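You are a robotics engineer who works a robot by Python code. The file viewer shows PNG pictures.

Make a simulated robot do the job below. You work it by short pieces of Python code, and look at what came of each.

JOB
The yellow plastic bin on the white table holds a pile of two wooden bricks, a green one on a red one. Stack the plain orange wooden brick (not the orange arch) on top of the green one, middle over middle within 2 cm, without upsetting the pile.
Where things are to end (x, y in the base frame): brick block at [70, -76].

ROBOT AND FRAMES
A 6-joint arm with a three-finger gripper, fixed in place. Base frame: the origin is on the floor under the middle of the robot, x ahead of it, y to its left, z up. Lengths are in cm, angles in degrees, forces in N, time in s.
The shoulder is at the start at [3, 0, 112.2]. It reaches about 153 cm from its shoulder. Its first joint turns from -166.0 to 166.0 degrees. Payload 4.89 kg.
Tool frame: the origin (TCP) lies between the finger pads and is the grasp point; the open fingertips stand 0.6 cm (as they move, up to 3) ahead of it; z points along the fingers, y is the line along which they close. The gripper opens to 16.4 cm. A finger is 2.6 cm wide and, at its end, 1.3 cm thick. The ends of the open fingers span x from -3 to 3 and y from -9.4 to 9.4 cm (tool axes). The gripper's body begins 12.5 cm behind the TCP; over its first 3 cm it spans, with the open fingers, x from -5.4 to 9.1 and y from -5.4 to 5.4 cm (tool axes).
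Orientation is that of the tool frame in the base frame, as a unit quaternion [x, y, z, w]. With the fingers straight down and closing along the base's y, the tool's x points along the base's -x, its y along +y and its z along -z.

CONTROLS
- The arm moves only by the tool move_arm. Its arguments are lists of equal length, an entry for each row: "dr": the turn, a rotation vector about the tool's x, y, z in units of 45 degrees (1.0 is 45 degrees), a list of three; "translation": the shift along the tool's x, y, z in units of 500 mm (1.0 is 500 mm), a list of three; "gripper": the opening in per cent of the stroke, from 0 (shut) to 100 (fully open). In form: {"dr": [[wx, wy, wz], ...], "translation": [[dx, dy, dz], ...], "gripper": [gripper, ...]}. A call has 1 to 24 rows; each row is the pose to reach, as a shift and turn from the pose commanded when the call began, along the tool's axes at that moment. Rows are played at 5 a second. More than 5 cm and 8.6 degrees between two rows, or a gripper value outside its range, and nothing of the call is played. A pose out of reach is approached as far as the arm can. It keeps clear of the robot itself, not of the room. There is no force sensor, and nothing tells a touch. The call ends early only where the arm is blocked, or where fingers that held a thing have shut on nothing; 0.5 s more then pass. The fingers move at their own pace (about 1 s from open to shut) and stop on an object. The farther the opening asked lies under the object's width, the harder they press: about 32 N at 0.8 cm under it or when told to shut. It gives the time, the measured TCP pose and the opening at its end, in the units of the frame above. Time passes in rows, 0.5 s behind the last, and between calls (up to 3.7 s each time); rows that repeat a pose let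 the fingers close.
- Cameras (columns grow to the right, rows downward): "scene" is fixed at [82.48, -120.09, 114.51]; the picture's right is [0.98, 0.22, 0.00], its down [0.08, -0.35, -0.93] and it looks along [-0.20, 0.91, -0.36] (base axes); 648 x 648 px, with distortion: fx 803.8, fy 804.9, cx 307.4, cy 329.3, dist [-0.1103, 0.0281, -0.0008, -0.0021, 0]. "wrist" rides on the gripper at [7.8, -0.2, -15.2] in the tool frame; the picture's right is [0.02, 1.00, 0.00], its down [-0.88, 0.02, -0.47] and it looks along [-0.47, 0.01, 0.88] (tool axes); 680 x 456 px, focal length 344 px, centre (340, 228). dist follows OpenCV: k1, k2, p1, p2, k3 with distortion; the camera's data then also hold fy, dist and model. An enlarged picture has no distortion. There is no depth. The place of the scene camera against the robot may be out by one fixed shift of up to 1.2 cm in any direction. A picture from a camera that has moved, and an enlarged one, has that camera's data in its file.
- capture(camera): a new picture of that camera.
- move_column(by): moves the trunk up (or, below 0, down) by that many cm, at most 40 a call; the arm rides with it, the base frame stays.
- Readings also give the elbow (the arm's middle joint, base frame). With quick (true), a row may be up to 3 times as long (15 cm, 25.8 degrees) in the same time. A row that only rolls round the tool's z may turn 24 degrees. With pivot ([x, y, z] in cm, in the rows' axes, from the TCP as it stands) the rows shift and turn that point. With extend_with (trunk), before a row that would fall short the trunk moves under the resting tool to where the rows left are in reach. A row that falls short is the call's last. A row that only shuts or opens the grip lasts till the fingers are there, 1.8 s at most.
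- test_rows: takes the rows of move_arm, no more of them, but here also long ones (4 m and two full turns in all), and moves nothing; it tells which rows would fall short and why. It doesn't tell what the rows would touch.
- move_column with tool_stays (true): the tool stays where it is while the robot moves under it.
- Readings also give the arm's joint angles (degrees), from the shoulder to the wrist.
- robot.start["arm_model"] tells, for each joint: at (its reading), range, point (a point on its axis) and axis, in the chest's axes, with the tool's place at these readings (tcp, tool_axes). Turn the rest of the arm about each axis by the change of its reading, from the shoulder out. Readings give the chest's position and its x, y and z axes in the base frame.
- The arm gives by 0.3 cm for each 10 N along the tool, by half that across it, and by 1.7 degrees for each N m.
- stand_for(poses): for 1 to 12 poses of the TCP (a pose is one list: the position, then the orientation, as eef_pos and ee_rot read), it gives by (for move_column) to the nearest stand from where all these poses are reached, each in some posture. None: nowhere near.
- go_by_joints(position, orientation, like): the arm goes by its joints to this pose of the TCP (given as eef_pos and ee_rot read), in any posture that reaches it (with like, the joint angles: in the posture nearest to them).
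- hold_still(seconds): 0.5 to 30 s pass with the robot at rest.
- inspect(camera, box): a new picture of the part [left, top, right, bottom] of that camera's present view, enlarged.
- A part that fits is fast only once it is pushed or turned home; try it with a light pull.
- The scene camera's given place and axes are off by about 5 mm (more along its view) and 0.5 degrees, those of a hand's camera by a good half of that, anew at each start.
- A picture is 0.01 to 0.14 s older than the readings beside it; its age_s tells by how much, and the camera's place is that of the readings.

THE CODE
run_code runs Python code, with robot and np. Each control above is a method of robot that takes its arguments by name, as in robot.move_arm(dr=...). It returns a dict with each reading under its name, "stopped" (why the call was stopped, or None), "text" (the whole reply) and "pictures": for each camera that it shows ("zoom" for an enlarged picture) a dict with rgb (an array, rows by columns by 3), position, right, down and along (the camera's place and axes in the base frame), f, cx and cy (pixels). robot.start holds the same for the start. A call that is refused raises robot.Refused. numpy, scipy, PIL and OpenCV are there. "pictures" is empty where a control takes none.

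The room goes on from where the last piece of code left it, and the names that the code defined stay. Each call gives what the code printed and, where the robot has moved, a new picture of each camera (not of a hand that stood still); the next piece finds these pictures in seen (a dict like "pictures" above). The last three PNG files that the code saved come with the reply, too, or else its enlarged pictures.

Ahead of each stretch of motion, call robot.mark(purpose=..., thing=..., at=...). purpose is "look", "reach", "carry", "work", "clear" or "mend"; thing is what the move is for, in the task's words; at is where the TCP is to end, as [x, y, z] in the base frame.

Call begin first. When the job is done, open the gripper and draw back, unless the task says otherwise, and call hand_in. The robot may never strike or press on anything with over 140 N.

Request:
begin()

```text
The code runs in /workdir/runs/start0.
t: 0.0
eef_pos: [63.15, -0.36, 104.76]
ee_rot: [0.0, 1.0, 0.0, 0.0]
grip_width: 16.35
joint angles: [0.4, 8.9, 0.0, 131.6, 0.0, 90.0, -0.4]
elbow: [12.21, 0.13, 170.54]
trunk travel left (down, up): [-16.9, 22.1]
chest position: [0.14, 0.05, 112.27]
chest axes: [[1.0, 0.0002, 0.0], [-0.0002, 1.0, 0.0], [0.0, 0.0, 1.0]]
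at 0 s; pictures: scene, wrist
```

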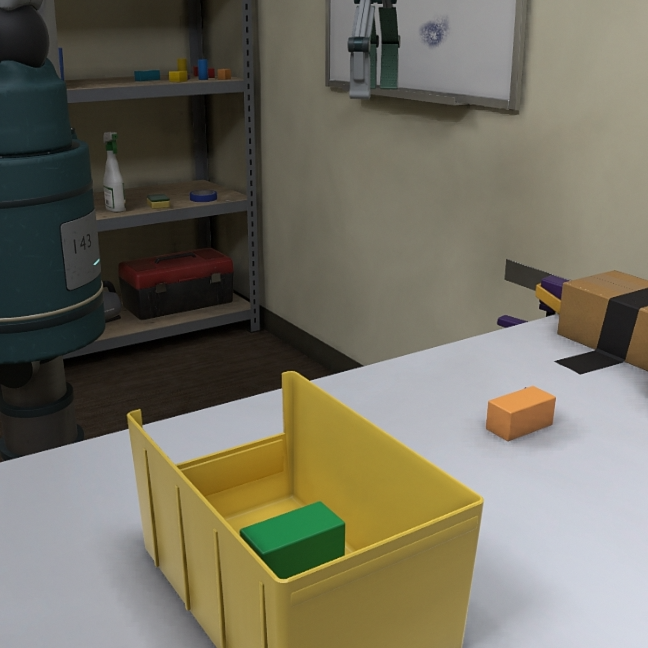

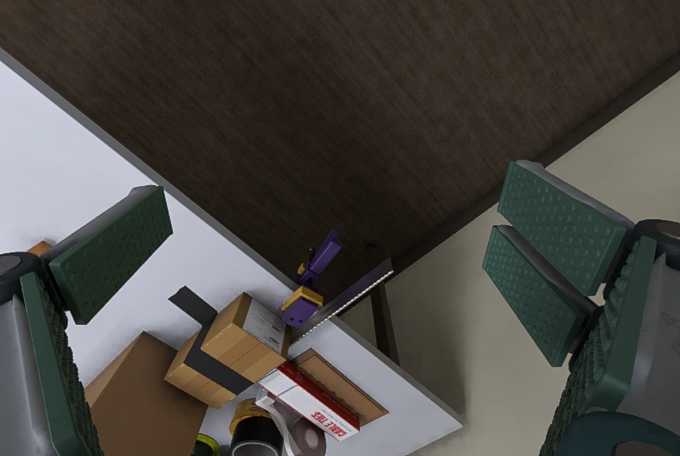

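```python
print(robot.start.keys())
print(robot.start['arm_model'])
for k,v in robot.start['pictures'].items():
    print(k,{a:b for a,b in v.items() if a!='rgb'})
from PIL import Image
r1=robot.inspect(camera='scene',box=[465,355,585,475]); z1=r1['pictures']['zoom']
r2=robot.inspect(camera='scene',box=[220,460,370,610]); z2=r2['pictures']['zoom']
r3=robot.inspect(camera='scene',box=[110,260,498,648]); z3=r3['pictures']['zoom']
for z in (z1,z2,z3): print({a:b for a,b in z.items() if a!='rgb'}, z['rgb'].shape)
```

```text
dict_keys(['stopped', 'text', 't', 'eef_pos', 'ee_rot', 'grip_width', 'joint angles', 'elbow', 'trunk travel left (down, up)', 'chest position', 'chest axes', 'pictures', 'arm_model'])
{'at': [0.37, 8.9, 0.0, 131.61, 0.0, 90.0, -0.38], 'range': [[-164.0, 164.0], [-52.0, 84.0], [0.0, 0.0], [28.0, 167.0], [-164.0, 164.0], [-115.0, 115.0], [-172.0, 172.0]], 'point': [[3.0, 0.0, -17.8], [3.0, 0.0, 0.0], [5.75, -0.02, 17.57], [12.17, -0.06, 58.57], [53.08, -0.33, 22.23], [63.08, -0.39, 22.23], [63.08, -0.39, 15.73]], 'axis': [[0.0, 0.0, -1.0], [0.0, 0.0, 0.0], [0.0, 0.0, 0.0], [0.0, 0.0, 0.0], [1.0, -0.0065, 0.0], [0.0065, 1.0, 0.0], [0.0001, 0.0, -1.0]], 'slides': [False, False, False, False, False, False, False], 'tcp': [63.08, -0.39, -7.47], 'tool_axes': [[-1.0, -0.0002, -0.0001], [-0.0002, 1.0, 0.0], [0.0001, 0.0, -1.0]]}
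scene {'position': array([  82.48, -120.09,  114.51]), 'right': array([0.9763, 0.2164, 0.    ]), 'down': array([ 0.078 , -0.3519, -0.9328]), 'along': array([-0.2018,  0.9107, -0.3605]), 'f': 803.8, 'cx': 307.4, 'cy': 329.3, 'fy': 804.9, 'dist': array([-0.1103,  0.0281, -0.0008, -0.0021,  0.    ]), 'model': 'radial', 'age_s': 0.083}
wrist {'position': array([ 55.37,  -0.64, 120.04]), 'right': array([-0.0219,  0.9998, -0.0014]), 'down': array([0.8796, 0.02  , 0.4755]), 'along': array([ 0.4754,  0.0092, -0.8798]), 'f': 344.3, 'cx': 340.0, 'cy': 228.0, 'age_s': 0.03}
{'position': array([  82.48, -120.09,  114.51]), 'right': array([0.9763, 0.2164, 0.    ]), 'down': array([ 0.078 , -0.3519, -0.9328]), 'along': array([-0.2018,  0.9107, -0.3605]), 'f': 4178.4, 'cx': -823.8, 'cy': -128.7, 'age_s': 0.083} (648, 648, 3)
{'position': array([  82.48, -120.09,  114.51]), 'right': array([0.9763, 0.2164, 0.    ]), 'down': array([ 0.078 , -0.3519, -0.9328]), 'along': array([-0.2018,  0.9107, -0.3605]), 'f': 3389.5, 'cx': 375.9, 'cy': -552.3, 'age_s': 0.083} (648, 648, 3)
{'position': array([  82.48, -120.09,  114.51]), 'right': array([0.9763, 0.2164, 0.    ]), 'down': array([ 0.078 , -0.3519, -0.9328]), 'along': array([-0.2018,  0.9107, -0.3605]), 'f': 1310.1, 'cx': 328.6, 'cy': 114.6, 'age_s': 0.083} (648, 648, 3)
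at 0 s; pictures: 002_zoom.png, 003_zoom.png, 004_zoom.png
```

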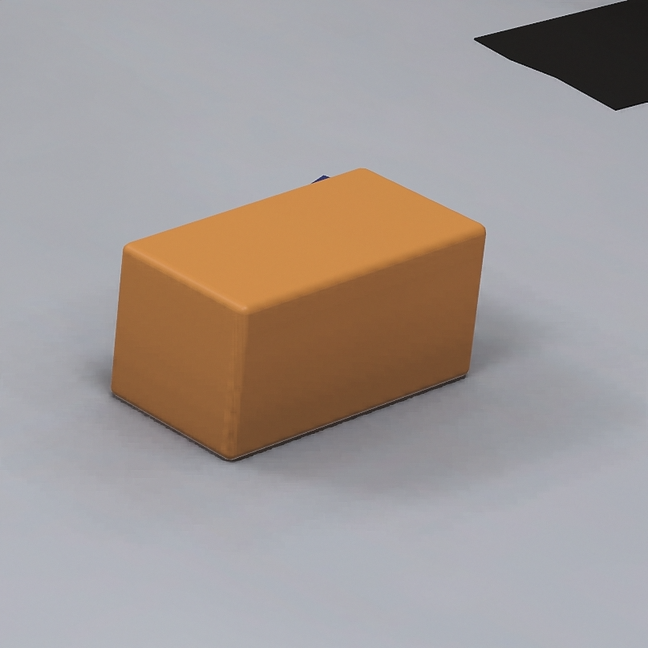

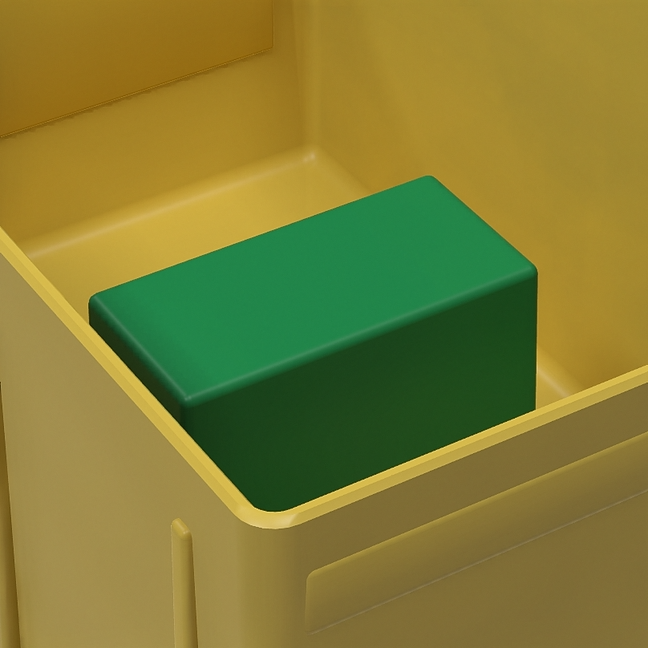

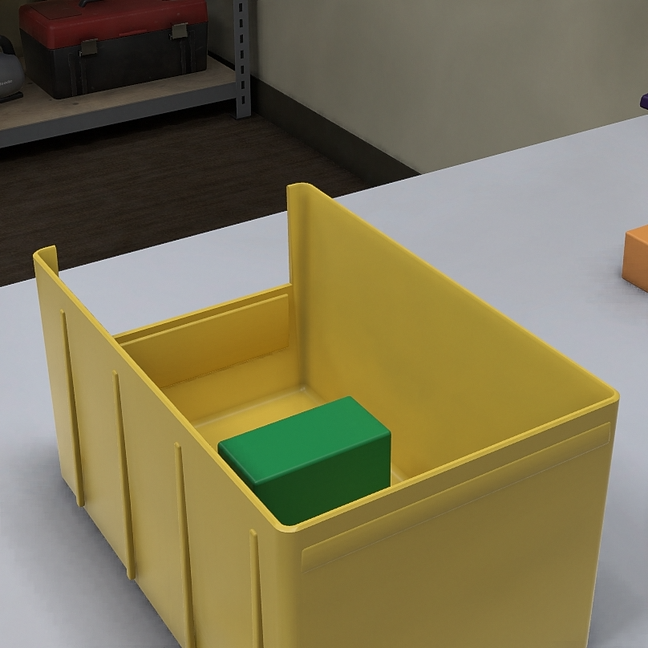

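```python
r=robot.inspect(camera='wrist',box=[150,260,330,400]); w1=r['pictures']['zoom']
r=robot.inspect(camera='scene',box=[488,240,648,400]); z4=r['pictures']['zoom']
r=robot.inspect(camera='wrist',box=[0,200,120,290]); w2=r['pictures']['zoom']
for z in (w1,z4,w2): print({a:b for a,b in z.items() if a!='rgb'}, z['rgb'].shape)
```

```text
{'position': array([ 55.37,  -0.64, 120.04]), 'right': array([-0.0219,  0.9998, -0.0014]), 'down': array([0.8796, 0.02  , 0.4755]), 'along': array([ 0.4754,  0.0092, -0.8798]), 'f': 1121.4, 'cx': 665.7, 'cy': -104.2, 'age_s': 0.03} (456, 680, 3)
{'position': array([  82.48, -120.09,  114.51]), 'right': array([0.9763, 0.2164, 0.    ]), 'down': array([ 0.078 , -0.3519, -0.9328]), 'along': array([-0.2018,  0.9107, -0.3605]), 'f': 3119.4, 'cx': -705.9, 'cy': 360.2, 'age_s': 0.083} (648, 648, 3)
{'position': array([ 55.37,  -0.64, 120.04]), 'right': array([-0.0219,  0.9998, -0.0014]), 'down': array([0.8796, 0.02  , 0.4755]), 'along': array([ 0.4754,  0.0092, -0.8798]), 'f': 1744.5, 'cx': 1722.7, 'cy': 141.9, 'age_s': 0.03} (456, 680, 3)
at 0 s; pictures: 005_zoom.png, 006_zoom.png, 007_zoom.png
```

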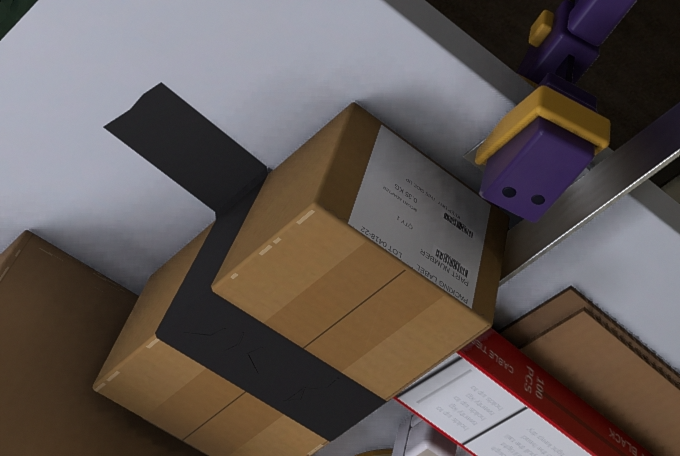

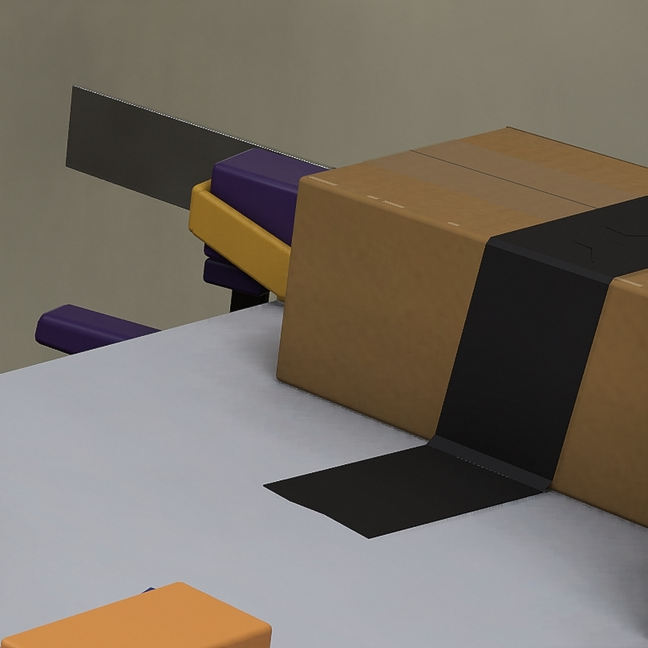

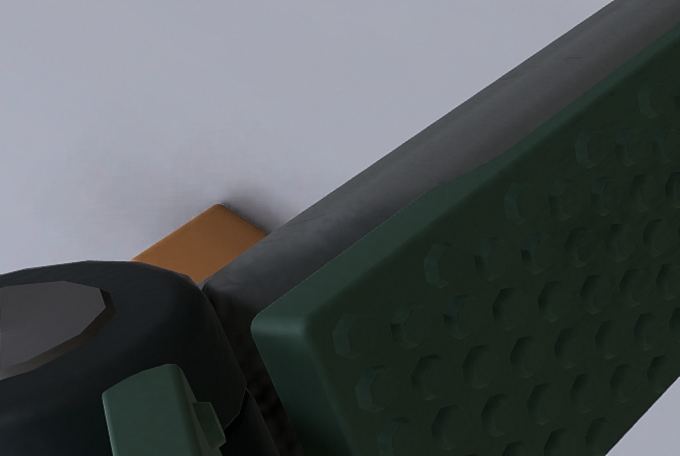

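```python
def ray(c,u,v):
    d=c['along']+c['right']*(u-c['cx'])/c['f']+c['down']*(v-c['cy'])/c.get('fy',c['f'])
    return np.array(c['position'],float),d/np.linalg.norm(d)
def tri(*rs):
    A=np.zeros((3,3));b=np.zeros(3)
    for o,d in rs:
        M=np.eye(3)-np.outer(d,d);A+=M;b+=M@o
    p=np.linalg.solve(A,b)
    return p,[np.linalg.norm(np.cross(p-o,d)) for o,d in rs]
def onz(c,u,v,z):
    o,d=ray(c,u,v);return o+d*(z-o[2])/d[2]
def proj(c,p):
    q=np.array(p)-c['position'];z=q@c['along']
    return np.array([c['cx']+c['f']*(q@c['right'])/z,c['cy']+c.get('fy',c['f'])*(q@c['down'])/z])
np.set_printoptions(precision=2,suppress=True)
for a,b in [((162,83),(263,485)),((104,126),(369,538)),((355,102),(277,379)),((211,288),(301,178)),((268,169),(428,444)),((217,214),(546,491)),((391,401),(508,127))]:
    print(tri(ray(w1,*a),ray(z4,*b)))
for zt in (74,75,76,77,78):
    print(zt,[onz(z1,*p,zt) for p in [(110,396),(231,461),(468,376)]])
for z in (80,82,84,86,88):
    print(z,[onz(z2,*p,z) for p in [(88,298),(186,402),(540,268),(430,174)]])
```

```text
(array([ 92.09, -25.41,  74.91]), [np.float64(0.8345742296206963), np.float64(0.8345742296207092)])
(array([ 94.96, -28.98,  74.92]), [np.float64(0.8342944026577341), np.float64(0.8342944026577489)])
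(array([ 93.17, -15.76,  74.85]), [np.float64(0.8587091966273268), np.float64(0.8587091966272723)])
(array([ 93.86, -19.91,  84.42]), [np.float64(0.7238829283918589), np.float64(0.7238829283918257)])
(array([ 97.62, -20.88,  74.94]), [np.float64(0.7776999854254936), np.float64(0.7776999854255013)])
(array([100.83, -24.13,  74.97]), [np.float64(0.7353766781485358), np.float64(0.7353766781485349)])
(array([101.04, -12.64,  84.5 ]), [np.float64(0.720628598605657), np.float64(0.7206285986056662)])
74 [array([ 84.7, -42.5,  74. ]), array([ 87.06, -44.72,  74.  ]), array([ 91.85, -40.03,  74.  ])]
75 [array([ 84.65, -44.41,  75.  ]), array([ 86.95, -46.58,  75.  ]), array([ 91.62, -42.01,  75.  ])]
76 [array([ 84.59, -46.33,  76.  ]), array([ 86.84, -48.44,  76.  ]), array([ 91.39, -43.99,  76.  ])]
77 [array([ 84.54, -48.24,  77.  ]), array([ 86.72, -50.3 ,  77.  ]), array([ 91.16, -45.96,  77.  ])]
78 [array([ 84.48, -50.16,  78.  ]), array([ 86.61, -52.16,  78.  ]), array([ 90.93, -47.94,  78.  ])]
80 [array([ 67.09, -73.42,  80.  ]), array([ 69.49, -75.81,  80.  ]), array([ 74.49, -70.88,  80.  ]), array([ 72.04, -68.44,  80.  ])]
82 [array([ 67.98, -76.12,  82.  ]), array([ 70.24, -78.38,  82.  ]), array([ 74.96, -73.73,  82.  ]), array([ 72.65, -71.43,  82.  ])]
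84 [array([ 68.87, -78.83,  84.  ]), array([ 71.  , -80.94,  84.  ]), array([ 75.42, -76.58,  84.  ]), array([ 73.25, -74.42,  84.  ])]
86 [array([ 69.76, -81.53,  86.  ]), array([ 71.75, -83.51,  86.  ]), array([ 75.88, -79.43,  86.  ]), array([ 73.86, -77.42,  86.  ])]
88 [array([ 70.66, -84.24,  88.  ]), array([ 72.5 , -86.08,  88.  ]), array([ 76.35, -82.29,  88.  ]), array([ 74.46, -80.41,  88.  ])]
at 0 s; pictures: none, as the robot has not moved
```

```python
from scipy.optimize import least_squares
from scipy.spatial.transform import Rotation as Rot
def box_pts(cx,cy,yaw,L,W,z):
    a=np.radians(yaw);u=np.array([np.cos(a),np.sin(a),0]);v=np.array([-np.sin(a),np.cos(a),0])
    c=np.array([cx,cy,z])
    return {(i,j):c+i*u*L/2+j*v*W/2 for i in(-1,1) for j in(-1,1)}
def res(p):
    cx,cy,yaw,L,W,H=p
    b=box_pts(cx,cy,yaw,L,W,75);t=box_pts(cx,cy,yaw,L,W,75+H)
    obs=[(b[-1,1],(109,396)),(b[-1,-1],(231,463)),(b[1,-1],(469,377)),(t[-1,1],(122,245)),(t[-1,-1],(245,309)),(t[1,-1],(488,227)),(t[1,1],(363,166))]
    return np.concatenate([proj(z1,P)-np.array(o) for P,o in obs])
s=least_squares(res,[88,-44,45,6.5,3.2,3.2]);print(s.x,s.fun)
print('wrist orange corner',onz(w2,218,203,78.1),onz(w2,218,203,75))
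print('blue',onz(z1,324,175,75),onz(z1,324,175,76))
W0=robot.start['pictures']['wrist']
print('cardboard',onz(W0,145,332,75),onz(W0,86,387,75),onz(W0,208,408,75))
for z in (86,87,88,89,90):
    print(z,[onz(z3,*p,z) for p in [(33,252),(283,533),(622,396),(303,181)]])
print('bin base',onz(z3,62,478,75))
def pose(r): return np.array(r['eef_pos'],float),Rot.from_quat(r['ee_rot'])
def Rdown(yaw): return Rot.from_euler('z',yaw,degrees=True)*Rot.from_quat([0,1,0,0])
print(robot.stand_for(poses=[[87.5,-45,90,*Rdown(45).as_quat()],[87.5,-45,77,*Rdown(45).as_quat()],[70,-76,100,*Rdown(45).as_quat()],[70,-76,83,*Rdown(45).as_quat()]])['text'])
```

```text
[ 88.13 -43.2   44.78   6.65   3.26   3.32] [-0.01 -0.59 -1.28  1.03  0.29 -0.57  0.67 -0.53  0.68  0.21  0.09 -0.43
 -0.46  0.86]
wrist orange corner [ 80.92 -42.12  78.1 ] [ 82.81 -45.19  75.  ]
blue [ 89.13 -32.95  75.  ] [ 88.96 -35.16  76.  ]
cardboard [101.52 -34.39  75.  ] [116.71 -49.78  75.  ] [122.76 -26.61  75.  ]
86 [array([ 56.73, -68.77,  86.  ]), array([ 73.35, -85.85,  86.  ]), array([ 84.19, -75.18,  86.  ]), array([ 67.31, -57.96,  86.  ])]
87 [array([ 57.64, -70.57,  87.  ]), array([ 73.67, -87.05,  87.  ]), array([ 84.13, -76.75,  87.  ]), array([ 67.85, -60.14,  87.  ])]
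88 [array([ 58.54, -72.37,  88.  ]), array([ 73.99, -88.25,  88.  ]), array([ 84.07, -78.33,  88.  ]), array([ 68.38, -62.32,  88.  ])]
89 [array([ 59.44, -74.17,  89.  ]), array([ 74.31, -89.45,  89.  ]), array([ 84.01, -79.9 ,  89.  ]), array([ 68.91, -64.5 ,  89.  ])]
90 [array([ 60.35, -75.97,  90.  ]), array([ 74.63, -90.65,  90.  ]), array([ 83.95, -81.48,  90.  ]), array([ 69.44, -66.68,  90.  ])]
bin base [ 58.31 -71.02  75.  ]
by: 0.0
at 0 s; pictures: scene, wrist
```

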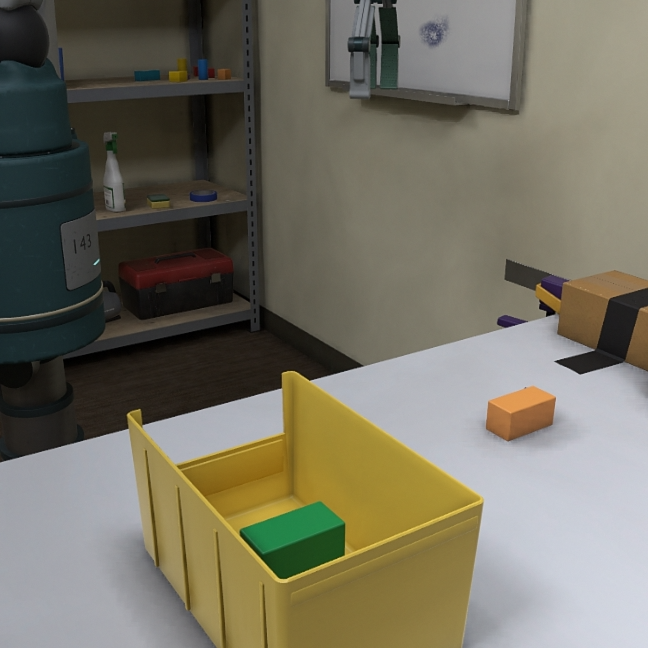

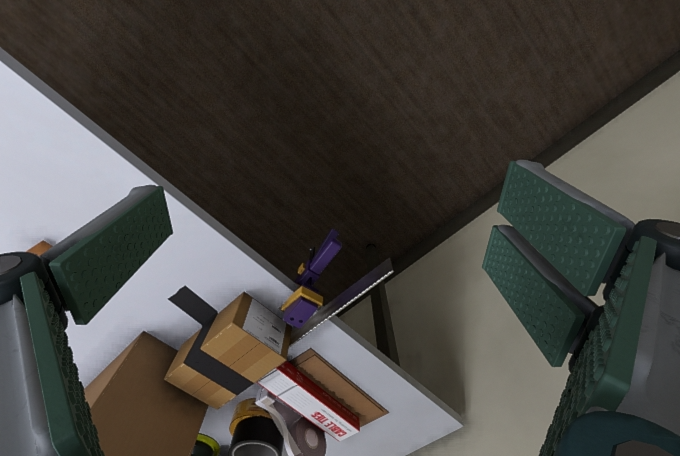

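```python
cmd_p,cmd_R=pose(robot.start);cmd_g=100.
def make_rows(P,Rs,G):
    return dict(dr=[list((cmd_R.inv()*R).as_rotvec(degrees=True)/45) for R in Rs],
                translation=[list(cmd_R.inv().apply(p-cmd_p)/50) for p in P],gripper=[float(g) for g in G])
def bez(C,t):
    C=[np.array(c,float) for c in C]
    while len(C)>1: C=[a*(1-t)+b*t for a,b in zip(C[:-1],C[1:])]
    return C[0]
def plan(ctrl,R,g,n):
    C=[cmd_p]+list(ctrl)
    ts=np.linspace(0,1,400);pts=np.array([bez(C,t) for t in ts])
    sl=np.r_[0,np.cumsum(np.linalg.norm(np.diff(pts,axis=0),axis=1))]
    S=(1-np.cos(np.pi*np.arange(1,n+1)/n))/2
    P=[bez(C,np.interp(s*sl[-1],sl,ts)) for s in S]
    rv=(cmd_R.inv()*R).as_rotvec()
    Rs=[cmd_R*Rot.from_rotvec(rv*s) for s in S]
    G=[cmd_g+(g-cmd_g)*s for s in S]
    return P,Rs,G
def play(P,Rs,G):
    global cmd_p,cmd_R,cmd_g
    r=robot.move_arm(**make_rows(P,Rs,G))
    print(r['text'])
    if r['stopped']: cmd_p,cmd_R=pose(r)
    else: cmd_p,cmd_R=np.array(P[-1]),Rs[-1]
    cmd_g=G[-1]
    return r
tgt=np.array([86.5,-44,87.])
pl=plan([[84,-40,102],tgt],Rdown(45),48,19)
print(np.linalg.norm(np.diff(np.array([cmd_p]+pl[0]),axis=0),axis=1))
t=robot.test_rows(**make_rows(*pl));print(t['text'])
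```

```text
[0.38 1.11 1.82 2.48 3.08 3.58 3.99 4.3  4.48 4.54 4.48 4.29 3.99 3.58
 3.07 2.48 1.82 1.11 0.38]
every row is in reach
at 0 s; pictures: scene, wrist
```

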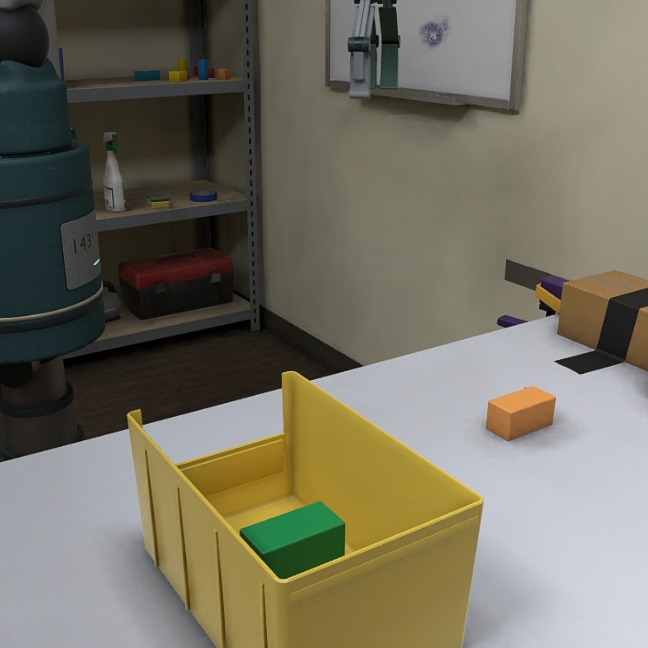

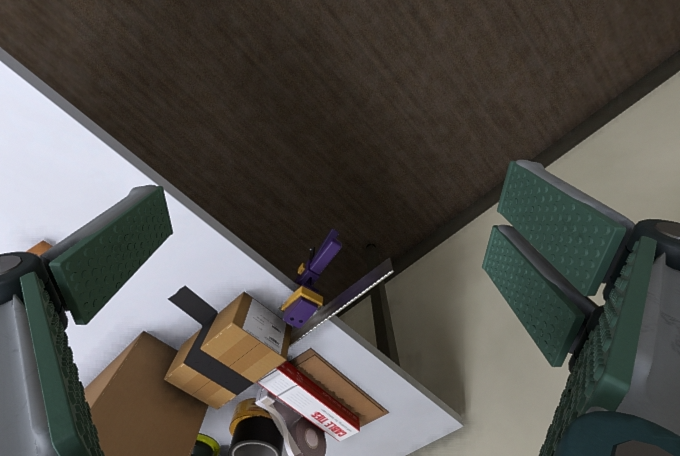

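```python
robot.mark(purpose='reach',thing='plain orange wooden brick',at=[86.5,-44,87])
rA=play(*pl)
```

```text
t: 4.3
eef_pos: [86.4, -44.07, 87.09]
ee_rot: [-0.383, 0.924, 0.0, 0.0]
grip_width: 8.09
joint angles: [27.8, 46.9, 0.0, 131.1, 0.0, 90.2, -72.8]
elbow: [41.49, -19.99, 152.79]
joints allow a turn about the tool's z of: [240.0, -100.0]
trunk travel left (down, up): [-16.9, 22.1]
chest position: [0.13, 0.06, 112.28]
chest axes: [[1.0, 0.0, 0.0001], [0.0, 1.0, -0.0001], [-0.0001, 0.0001, 1.0]]
at 4 s; pictures: scene, wrist
```

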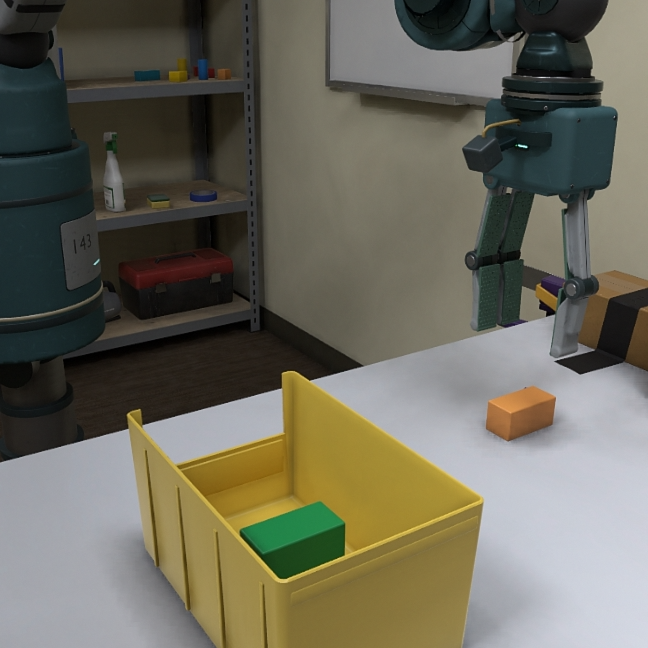

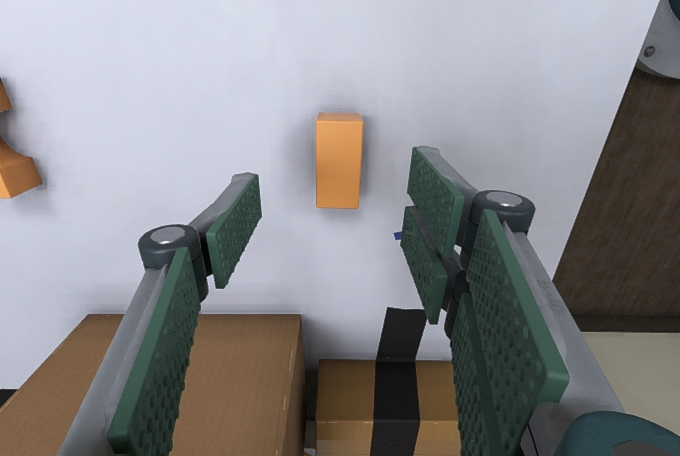

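```python
WA=seen['wrist'];SA=seen['scene']
wa=robot.inspect(camera='wrist',box=[230,95,450,245])['pictures']['zoom']
sa=robot.inspect(camera='scene',box=[435,265,615,445])['pictures']['zoom']
wb=robot.inspect(camera='wrist',box=[340,285,490,385])['pictures']['zoom']
for z in (wa,sa,wb): print({a:b for a,b in z.items() if a!='rgb'}, z['rgb'].shape)
```

```text
{'position': array([ 81.21, -49.8 , 102.31]), 'right': array([-0.72,  0.69,  0.  ]), 'down': array([0.61, 0.64, 0.47]), 'along': array([ 0.32,  0.34, -0.88]), 'f': 1046.7, 'cx': 340.0, 'cy': 404.3, 'age_s': 0.05} (456, 680, 3)
{'position': array([  82.48, -120.09,  114.51]), 'right': array([0.98, 0.22, 0.  ]), 'down': array([ 0.08, -0.35, -0.93]), 'along': array([-0.2 ,  0.91, -0.36]), 'f': 2798.2, 'cx': -446.1, 'cy': 232.0, 'age_s': 0.069} (648, 648, 3)
{'position': array([ 81.21, -49.8 , 102.31]), 'right': array([-0.72,  0.69,  0.  ]), 'down': array([0.61, 0.64, 0.47]), 'along': array([ 0.32,  0.34, -0.88]), 'f': 1560.8, 'cx': 0.0, 'cy': -257.1, 'age_s': 0.05} (456, 680, 3)
at 4 s; pictures: 014_zoom.png, 015_zoom.png, 016_zoom.png
```

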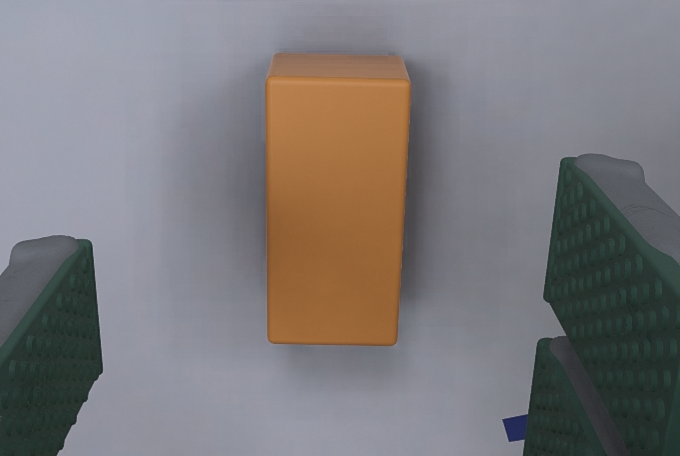

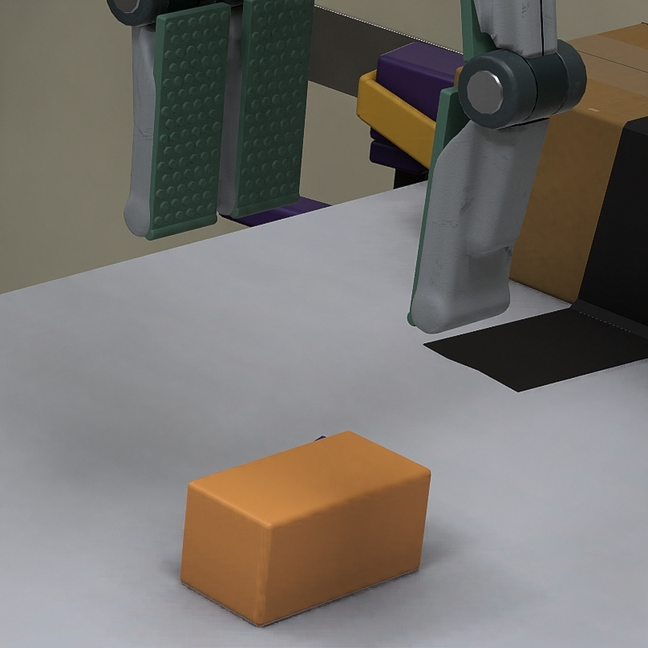

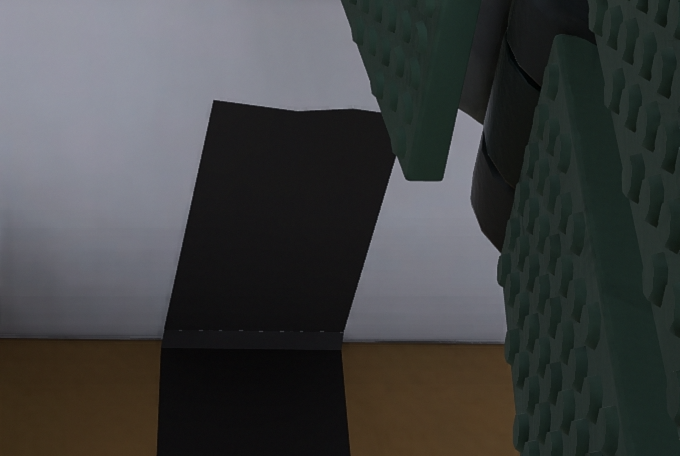

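```python
print('tape ww',tri(ray(w1,104,126),ray(wb,214,100)),tri(ray(w1,217,214),ray(wb,164,331)),tri(ray(w1,268,169),ray(wb,345,332)))
print('tape ws',tri(ray(z4,369,538),ray(wb,214,100)))
for zt in (77.8,78.3,78.8):
    q=np.array([onz(wa,*p,zt) for p in [(265,77),(412,80),(398,346),(267,344)]]);print(zt,q.mean(0),np.linalg.norm(q-np.roll(q,1,0),axis=1),np.degrees(np.arctan2(*(q[2]+q[3]-q[0]-q[1])[[1,0]])))
for a,b in [((265,77),(245,309)),((412,80),(122,245)),((398,346),(363,166)),((267,344),(488,227))]:
    print(tri(ray(wa,*a),ray(z1,*b)))
print('blue',onz(wa,503,420,75),onz(wa,508,442,75))
pA,RA=pose(rA)
for a,b in [((560,159),(148,239)),((544,298),(217,224)),((538,340),(234,219)),((92,240),(409,324))]:
    p,e=tri(ray(wa,*a),ray(sa,*b));print(RA.inv().apply(p-pA),e)
    o,d=ray(wa,*a);o=RA.inv().apply(o-pA);d=RA.inv().apply(d)
    y=4.045*np.sign(d[1]);print('  by width',o+d*(y-o[1])/d[1])
```

```text
tape ww (array([ 94.19, -28.96,  74.65]), [np.float64(0.06017556190052724), np.float64(0.06017556190052862)]) (array([ 99.98, -24.08,  74.74]), [np.float64(0.03395428247667505), np.float64(0.03395428247671914)]) (array([ 96.74, -20.86,  74.7 ]), [np.float64(0.034360853527161096), np.float64(0.03436085352715609)])
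tape ws (array([ 94.94, -28.87,  75.02]), [np.float64(0.7862285637387778), np.float64(0.7862285637387754)])
77.8 [ 86.8  -44.01  77.8 ] [6.69 3.35 6.68 3.38] 44.953246061991415
78.3 [ 86.68 -44.13  78.3 ] [6.55 3.28 6.54 3.31] 44.95324606199142
78.8 [ 86.57 -44.24  78.8 ] [6.41 3.21 6.41 3.24] 44.953246061991365
(array([ 86.18, -47.59,  78.63]), [np.float64(0.693828521164393), np.float64(0.6938285211643878)])
(array([ 83.88, -45.34,  78.69]), [np.float64(0.7077547902870444), np.float64(0.7077547902870593)])
(array([ 88.55, -40.62,  78.52]), [np.float64(0.7593490710281349), np.float64(0.7593490710281182)])
(array([ 90.88, -42.9 ,  78.44]), [np.float64(0.7125198429800638), np.float64(0.7125198429800591)])
blue [ 88.1  -35.42  75.  ] [ 88.48 -34.73  75.  ]
[2.9  2.88 1.45] [np.float64(0.6156517737217826), np.float64(0.6156517737217965)]
  by width [2.46 4.04 4.81]
[0.32 2.88 1.61] [np.float64(0.7235072812620291), np.float64(0.7235072812620665)]
  by width [-0.38  4.04  4.71]
[-0.48  2.92  1.65] [np.float64(0.6748495252640203), np.float64(0.6748495252640228)]
  by width [-1.37  4.04  4.79]
[ 1.02 -4.96  1.98] [np.float64(0.7294256678951196), np.float64(0.7294256678951088)]
  by width [ 2.24 -4.04  0.26]
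at 4 s; pictures: none, as the robot has not moved
```

```python
S0=robot.start['pictures']['scene']
def crop(c,box,k,name):
    im=Image.fromarray(np.asarray(c['rgb']).astype(np.uint8)).crop(box);im.resize((im.width*k,im.height*k),Image.BICUBIC).save(name)
crop(W0,(120,170,200,250),8,'a.png');crop(W0,(460,150,560,280),6,'b.png');crop(S0,(335,40,415,110),8,'c.png')
```

```text
at 4 s; pictures: a.png, b.png, c.png
```

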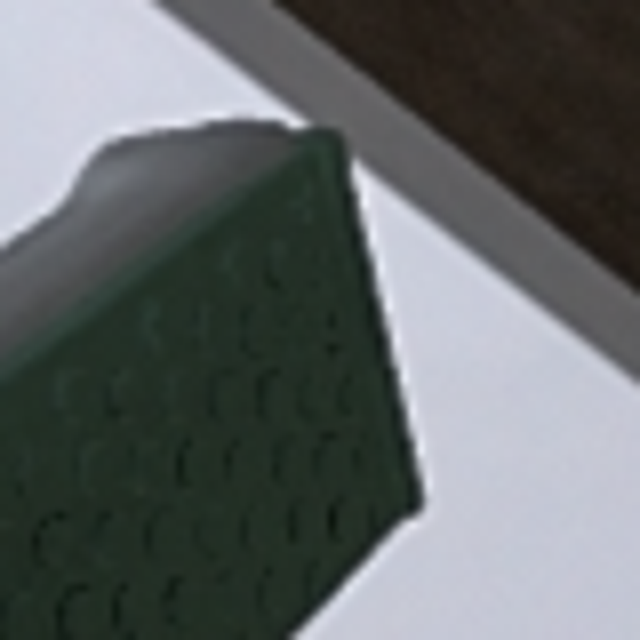

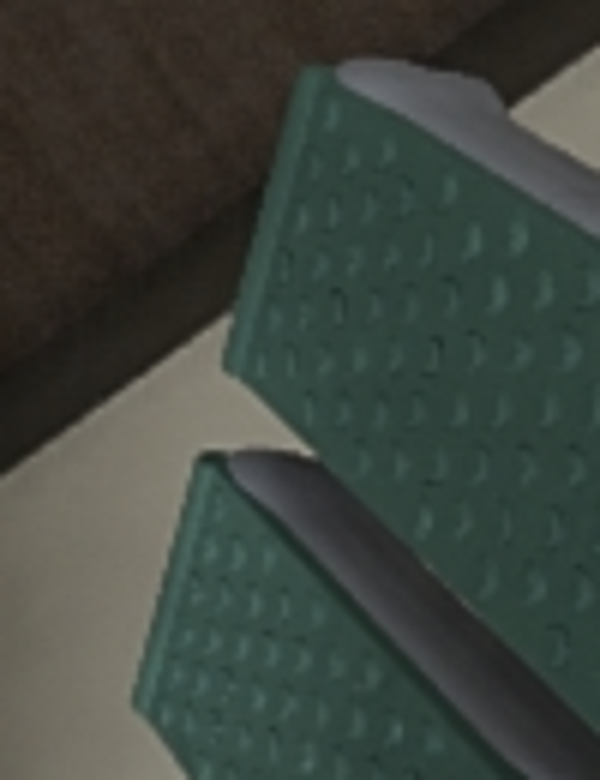

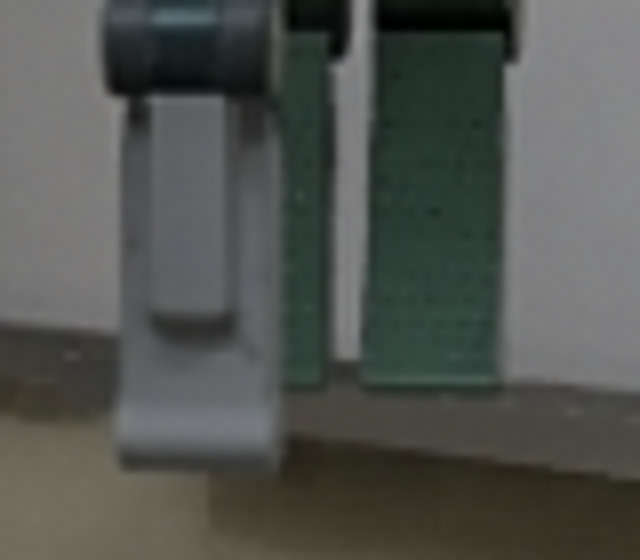

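```python
import cv2
p0,R0=pose(robot.start)
def und(u,v):
    K=np.array([[S0['f'],0,S0['cx']],[0,S0['fy'],S0['cy']],[0,0,1]])
    return cv2.undistortPoints(np.array([[[u,v]]],float),K,S0['dist'],P=K)[0,0]
def fixS(c,x):
    R=Rot.from_rotvec(x[3:6],degrees=True);d=dict(c);d['position']=c['position']+x[:3]
    for k in('right','down','along'): d[k]=R.apply(c[k])
    return d
def fixW(c,x,Rt):
    R=Rot.from_rotvec(Rt.apply(x[3:6]),degrees=True);d=dict(c);d['position']=c['position']+Rt.apply(x[:3])
    for k in('right','down','along'): d[k]=R.apply(c[k])
    return d
def resid(x,extra=None):
    xs,xw=x[:6],x[6:12];zt,zf0,zfA,dw=x[12:16];cx,cy,yaw,L,W,H=x[16:22];gx,gy,gyaw,gz=x[22:26];T=x[26:36].reshape(5,2)
    out=[xs[:3]/0.8,xs[3:]/0.4,xw[:3]/0.3,xw[3:]/0.3,[(zf0-0.6)/0.15,dw/0.15,(W-H)/0.03,(L-2*W)/0.05,(gz-zt-2*H-0.3)/0.3]]
    def ob(c,P,uv,s): out.append((proj(c,P)-np.array(uv))/s)
    c=fixW(W0,xw,R0);h=16.35/2+dw
    for P,uv in [((1.3,-h),(120+345/8,170+128/8)),((-1.3,-h),(120+427/8,170+512/8)),((3,h),(460+302/6,150+65/6)),((.4,h),(460+222/6,150+370/6)),((-.4,h),(460+198/6,150+452/6)),((-3,h),(460+131/6,150+708/6))]:
        ob(c,p0+R0.apply([*P,zf0]),uv,1.5)
    c=fixS(S0,xs)
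    for P,uv in [((.4,h),(335+326/8,40+390/8)),((-.4,h),(335+362/8,40+390/8)),((-3,h),(335+503/8,40+390/8))]:
        ob(c,p0+R0.apply([*P,zf0]),und(*uv),1)
    c=fixW(wa,xw,RA);h=8.09/2+dw
    for P,uv in [((1.3,-h),(92,239)),((-1.3,-h),(103,373)),((3,h),(561,157)),((.4,h),(543,299)),((-.4,h),(538,338))]:
        ob(c,pA+RA.apply([*P,zfA]),uv,4)
    t=box_pts(cx,cy,yaw,L,W,zt+H);b=box_pts(cx,cy,yaw,L,W,zt)
    for P,uv in [(t[-1,-1],(265,76)),(t[-1,1],(412,79)),(t[1,1],(398,347)),(t[1,-1],(267,345)),(b[-1,-1],(273,53)),(b[-1,1],(403,56))]: ob(c,P,uv,3)
    c=fixS(sa,xs)
    for P,uv in [((3,h),(148,240)),((.4,h),(217,224)),((-.4,h),(234,220)),((-3,h),(300,203)),((1.3,-h),(408,324))]:
        ob(c,pA+RA.apply([*P,zfA]),uv,3)
    c=fixS(z1,xs)
    for P,uv in [(b[-1,1],(109,396)),(b[-1,-1],(231,463)),(b[1,-1],(469,377)),(t[-1,1],(122,245)),(t[-1,-1],(245,309)),(t[1,-1],(488,227)),(t[1,1],(363,166))]: ob(c,P,uv,3)
    g=box_pts(gx,gy,gyaw,L,W,gz);c=fixS(z2,xs)
    for P,uv in [(g[-1,1],(87,297)),(g[-1,-1],(186,402)),(g[1,-1],(540,268)),(g[1,1],(430,173))]: ob(c,P,uv,3)
    for Tp,a,b_,c_ in zip(T,[(162,83),(104,126),(355,102),(268,169),(217,214)],[(263,485),(369,538),(277,379),(428,444),(546,491)],[None,(214,100),None,(345,332),(164,331)]):
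        P=[*Tp,zt];ob(fixW(w1,xw,R0),P,a,2.5);ob(fixS(z4,xs),P,b_,3)
        if c_: ob(fixW(wb,xw,RA),P,c_,5)
    if extra: extra(x,out,ob)
    return np.concatenate(out)
x0=np.r_[np.zeros(12),75,.6,2,0,86.7,-44,45,6.6,3.3,3.3,70,-76,45,82,92,-25,95,-29,93,-16,97,-21,100,-24]
s=least_squares(resid,x0);X=s.x;sd=np.sqrt(np.diag(np.linalg.inv(s.jac.T@s.jac)))
for n,a,b in [('scene',0,6),('wrist',6,12),('zt zf0 zfA dw',12,16),('brick',16,22),('green',22,26)]: print(n,X[a:b],sd[a:b])
print(s.cost,len(s.fun),np.abs(s.fun).max())
```

```text
scene [-0.64 -1.02 -0.34 -0.14  0.36  0.6 ] [0.22 0.29 0.34 0.14 0.16 0.11]
wrist [-0.24  0.46  0.18 -0.14  0.49 -0.03] [0.05 0.08 0.15 0.21 0.15 0.12]
zt zf0 zfA dw [74.12  0.54  2.77  0.05] [0.18 0.13 0.16 0.04]
brick [ 86.48 -43.6   45.01   6.69   3.34   3.34] [0.04 0.06 0.35 0.05 0.03 0.03]
green [ 69.95 -75.46  45.07  81.15] [0.14 0.32 0.53 0.28]
12.946953723946494 115 1.63641911455429
at 4 s; pictures: none, as the robot has not moved
```

```python
tgt=np.array([86.55,-43.55,77.8])
robot.mark(purpose='reach',thing='plain orange wooden brick',at=list(map(float,tgt)))
rB=play(*plan([[86.55,-43.55,83],tgt],Rdown(45),38,7))
wc=robot.inspect(camera='wrist',box=[205,130,475,311])['pictures']['zoom']
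sc=robot.inspect(camera='scene',box=[455,330,595,470])['pictures']['zoom']
```

```text
t: 6.2
eef_pos: [86.52, -43.62, 77.7]
ee_rot: [-0.383, 0.924, -0.001, 0.001]
grip_width: 6.29
joint angles: [27.5, 52.9, 0.0, 137.7, -0.1, 89.8, -72.6]
elbow: [44.89, -21.8, 148.07]
joints allow a turn about the tool's z of: [240.0, -100.0]
trunk travel left (down, up): [-16.9, 22.1]
chest position: [0.14, 0.05, 112.27]
chest axes: [[1.0, 0.0, 0.0], [0.0, 1.0, 0.0], [0.0, 0.0, 1.0]]
at 6 s; pictures: scene, wrist, 018_zoom.png, 019_zoom.png
```

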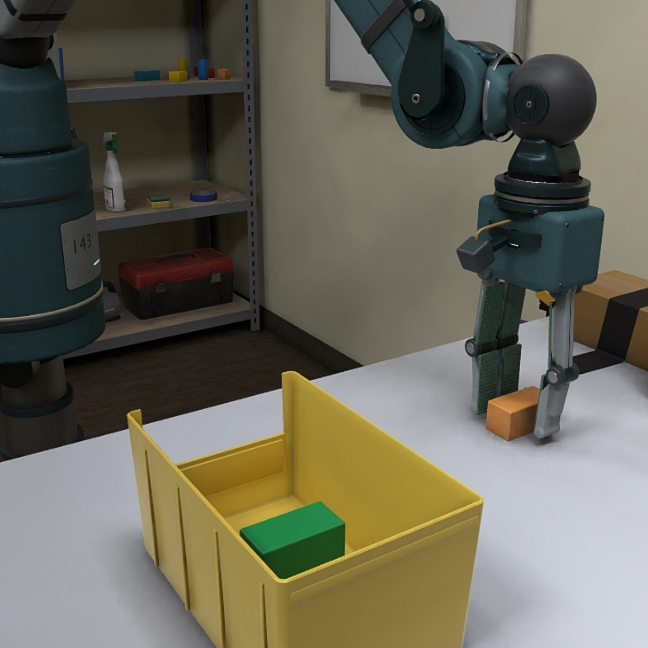

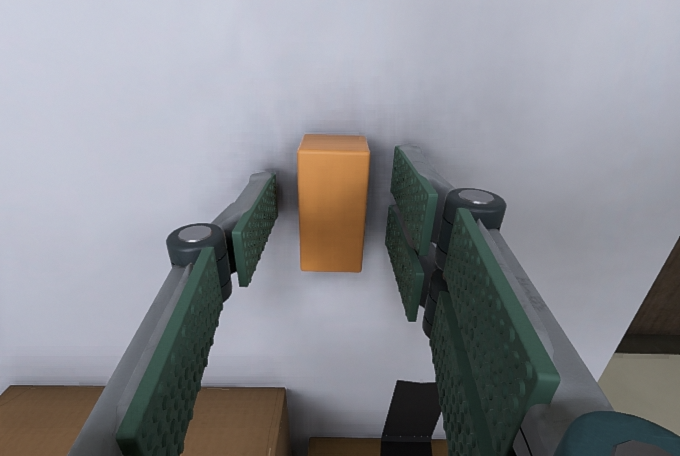

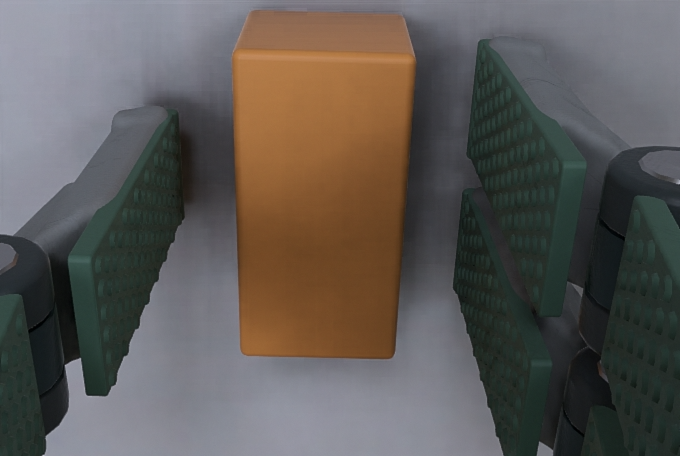

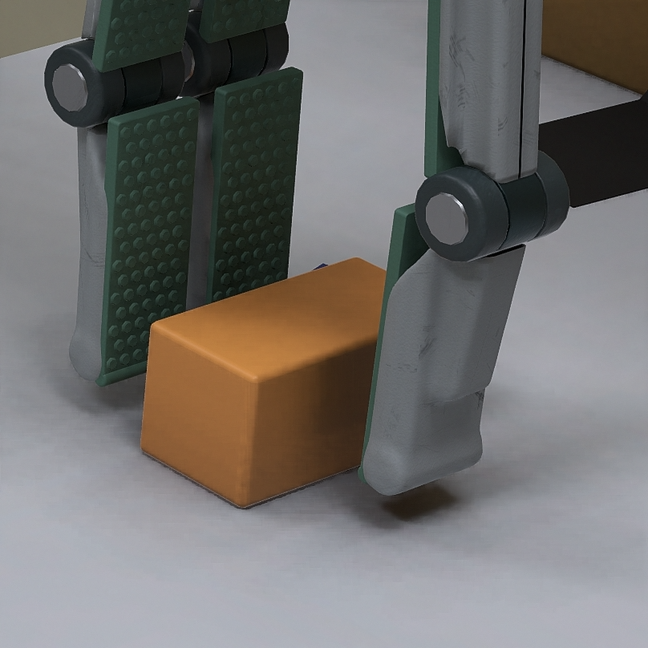

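```python
rC=play([cmd_p],[cmd_R],[14])
wd=robot.inspect(camera='wrist',box=[205,120,475,301])['pictures']['zoom']
sd_=robot.inspect(camera='scene',box=[455,330,595,470])['pictures']['zoom']
c=fixS(z3,X[:6])
for z in (86,86.5,87,88):
    print(z,[onz(c,*p,z) for p in [(33,252),(283,533),(622,396),(303,181)]])
print(onz(c,62,478,74.1))
```

```text
t: 7.2
eef_pos: [86.53, -43.62, 77.7]
ee_rot: [-0.383, 0.924, -0.001, 0.001]
grip_width: 3.42
joint angles: [27.5, 52.9, 0.0, 137.7, -0.1, 89.8, -72.6]
elbow: [44.89, -21.8, 148.07]
joints allow a turn about the tool's z of: [240.0, -100.0]
trunk travel left (down, up): [-16.9, 22.1]
chest position: [0.14, 0.05, 112.27]
chest axes: [[1.0, 0.0, 0.0], [0.0, 1.0, 0.0], [0.0, 0.0, 1.0]]
86 [array([ 55.65, -70.67,  86.  ]), array([ 72.29, -87.47,  86.  ]), array([ 82.88, -76.96,  86.  ]), array([ 66.06, -60.06,  86.  ])]
86.5 [array([ 56.12, -71.56,  86.5 ]), array([ 72.46, -88.06,  86.5 ]), array([ 82.86, -77.75,  86.5 ]), array([ 66.34, -61.14,  86.5 ])]
87 [array([ 56.58, -72.46,  87.  ]), array([ 72.63, -88.66,  87.  ]), array([ 82.84, -78.53,  87.  ]), array([ 66.62, -62.22,  87.  ])]
88 [array([ 57.51, -74.25,  88.  ]), array([ 72.97, -89.86,  88.  ]), array([ 82.8, -80.1,  88. ]), array([ 67.18, -64.39,  88.  ])]
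[ 56.53 -71.65  74.1 ]
at 7 s; pictures: scene, wrist, 022_zoom.png, 023_zoom.png
```

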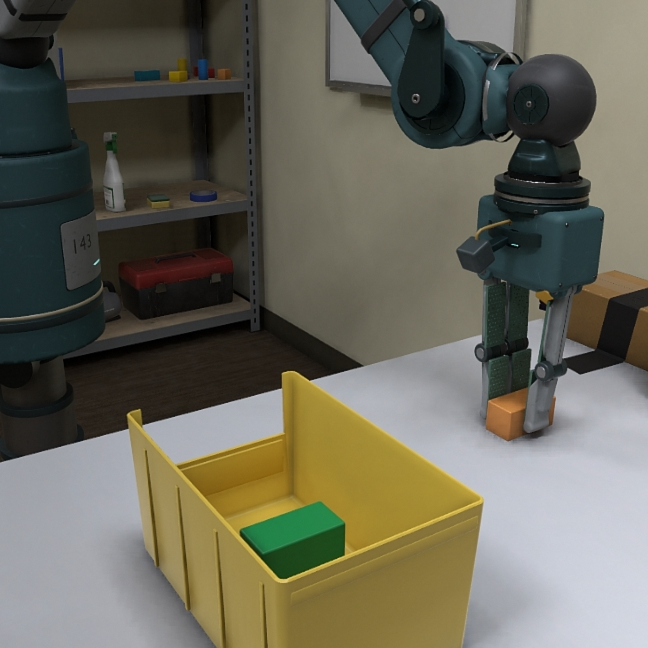

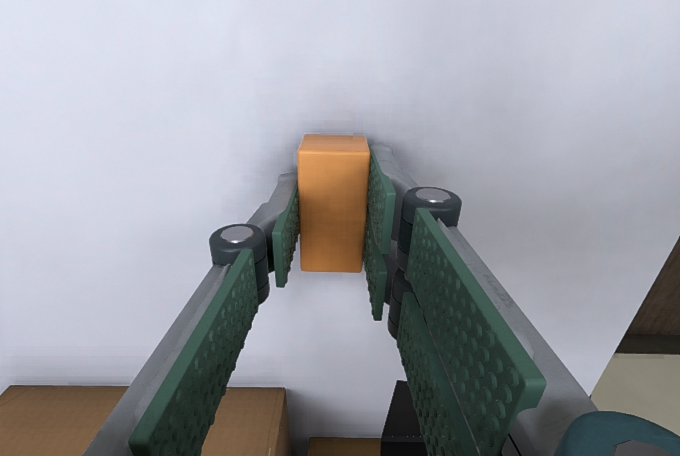

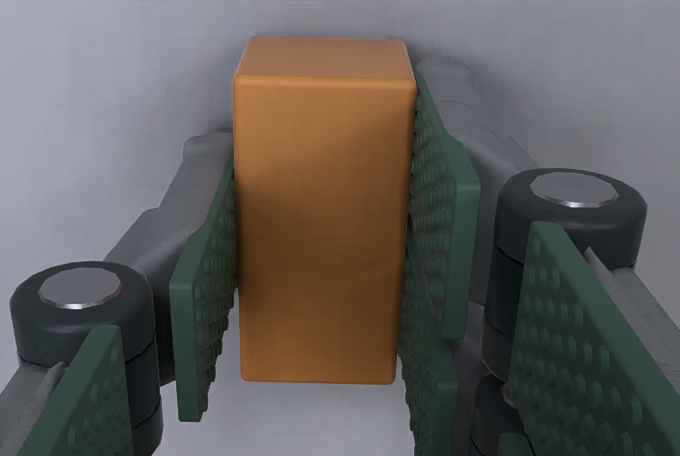

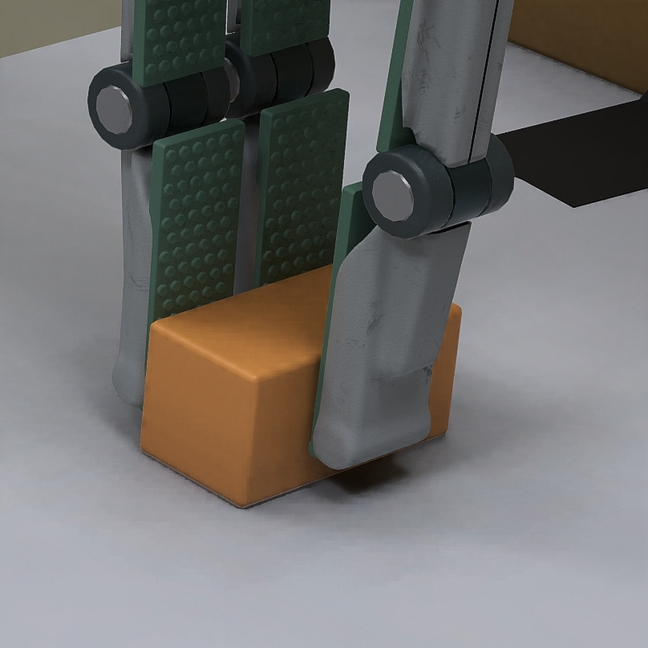

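```python
tgt=np.array([70,-75.5,92.])
pl=plan([[86.5,-43.6,98],[70,-75.5,104],tgt],Rdown(45),14,18)
u=np.array([1,1,0])/2**.5
ok=True
for p in pl[0]:
    a=(p-tgt)@u
    if 2.5<a<14 and p[2]-3.6<90: ok=False
print(ok,np.array(pl[0]))
if ok:
    robot.mark(purpose='carry',thing='plain orange wooden brick',at=[70,-75.5,84.8])
    rD=play(*pl)
    we=robot.inspect(camera='wrist',box=[205,50,475,231])['pictures']['zoom']
    se=robot.inspect(camera='scene',box=[175,340,425,590])['pictures']['zoom']
```

```text
True [[ 86.55 -43.55  78.18]
 [ 86.52 -43.61  79.29]
 [ 86.39 -43.85  81.09]
 [ 86.07 -44.47  83.46]
 [ 85.45 -45.65  86.19]
 [ 84.48 -47.52  89.02]
 [ 83.17 -50.06  91.68]
 [ 81.58 -53.13  93.99]
 [ 79.8  -56.57  95.84]
 [ 77.92 -60.19  97.17]
 [ 76.04 -63.82  97.95]
 [ 74.25 -67.28  98.14]
 [ 72.64 -70.39  97.72]
 [ 71.34 -72.92  96.66]
 [ 70.47 -74.59  95.09]
 [ 70.09 -75.32  93.47]
 [ 70.01 -75.49  92.38]
 [ 70.   -75.5   92.  ]]
t: 11.2
eef_pos: [70.04, -75.6, 92.09]
ee_rot: [-0.383, 0.924, -0.001, 0.001]
grip_width: 2.27
joint angles: [48.5, 49.0, 0.0, 122.5, 0.0, 89.8, -93.6]
elbow: [32.93, -33.57, 151.3]
joints allow a turn about the tool's z of: [260.0, -70.0]
trunk travel left (down, up): [-16.9, 22.1]
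chest position: [0.14, 0.05, 112.27]
chest axes: [[1.0, 0.0, 0.0], [0.0, 1.0, 0.0], [0.0, 0.0, 1.0]]
at 11 s; pictures: scene, wrist, 026_zoom.png, 027_zoom.png
```

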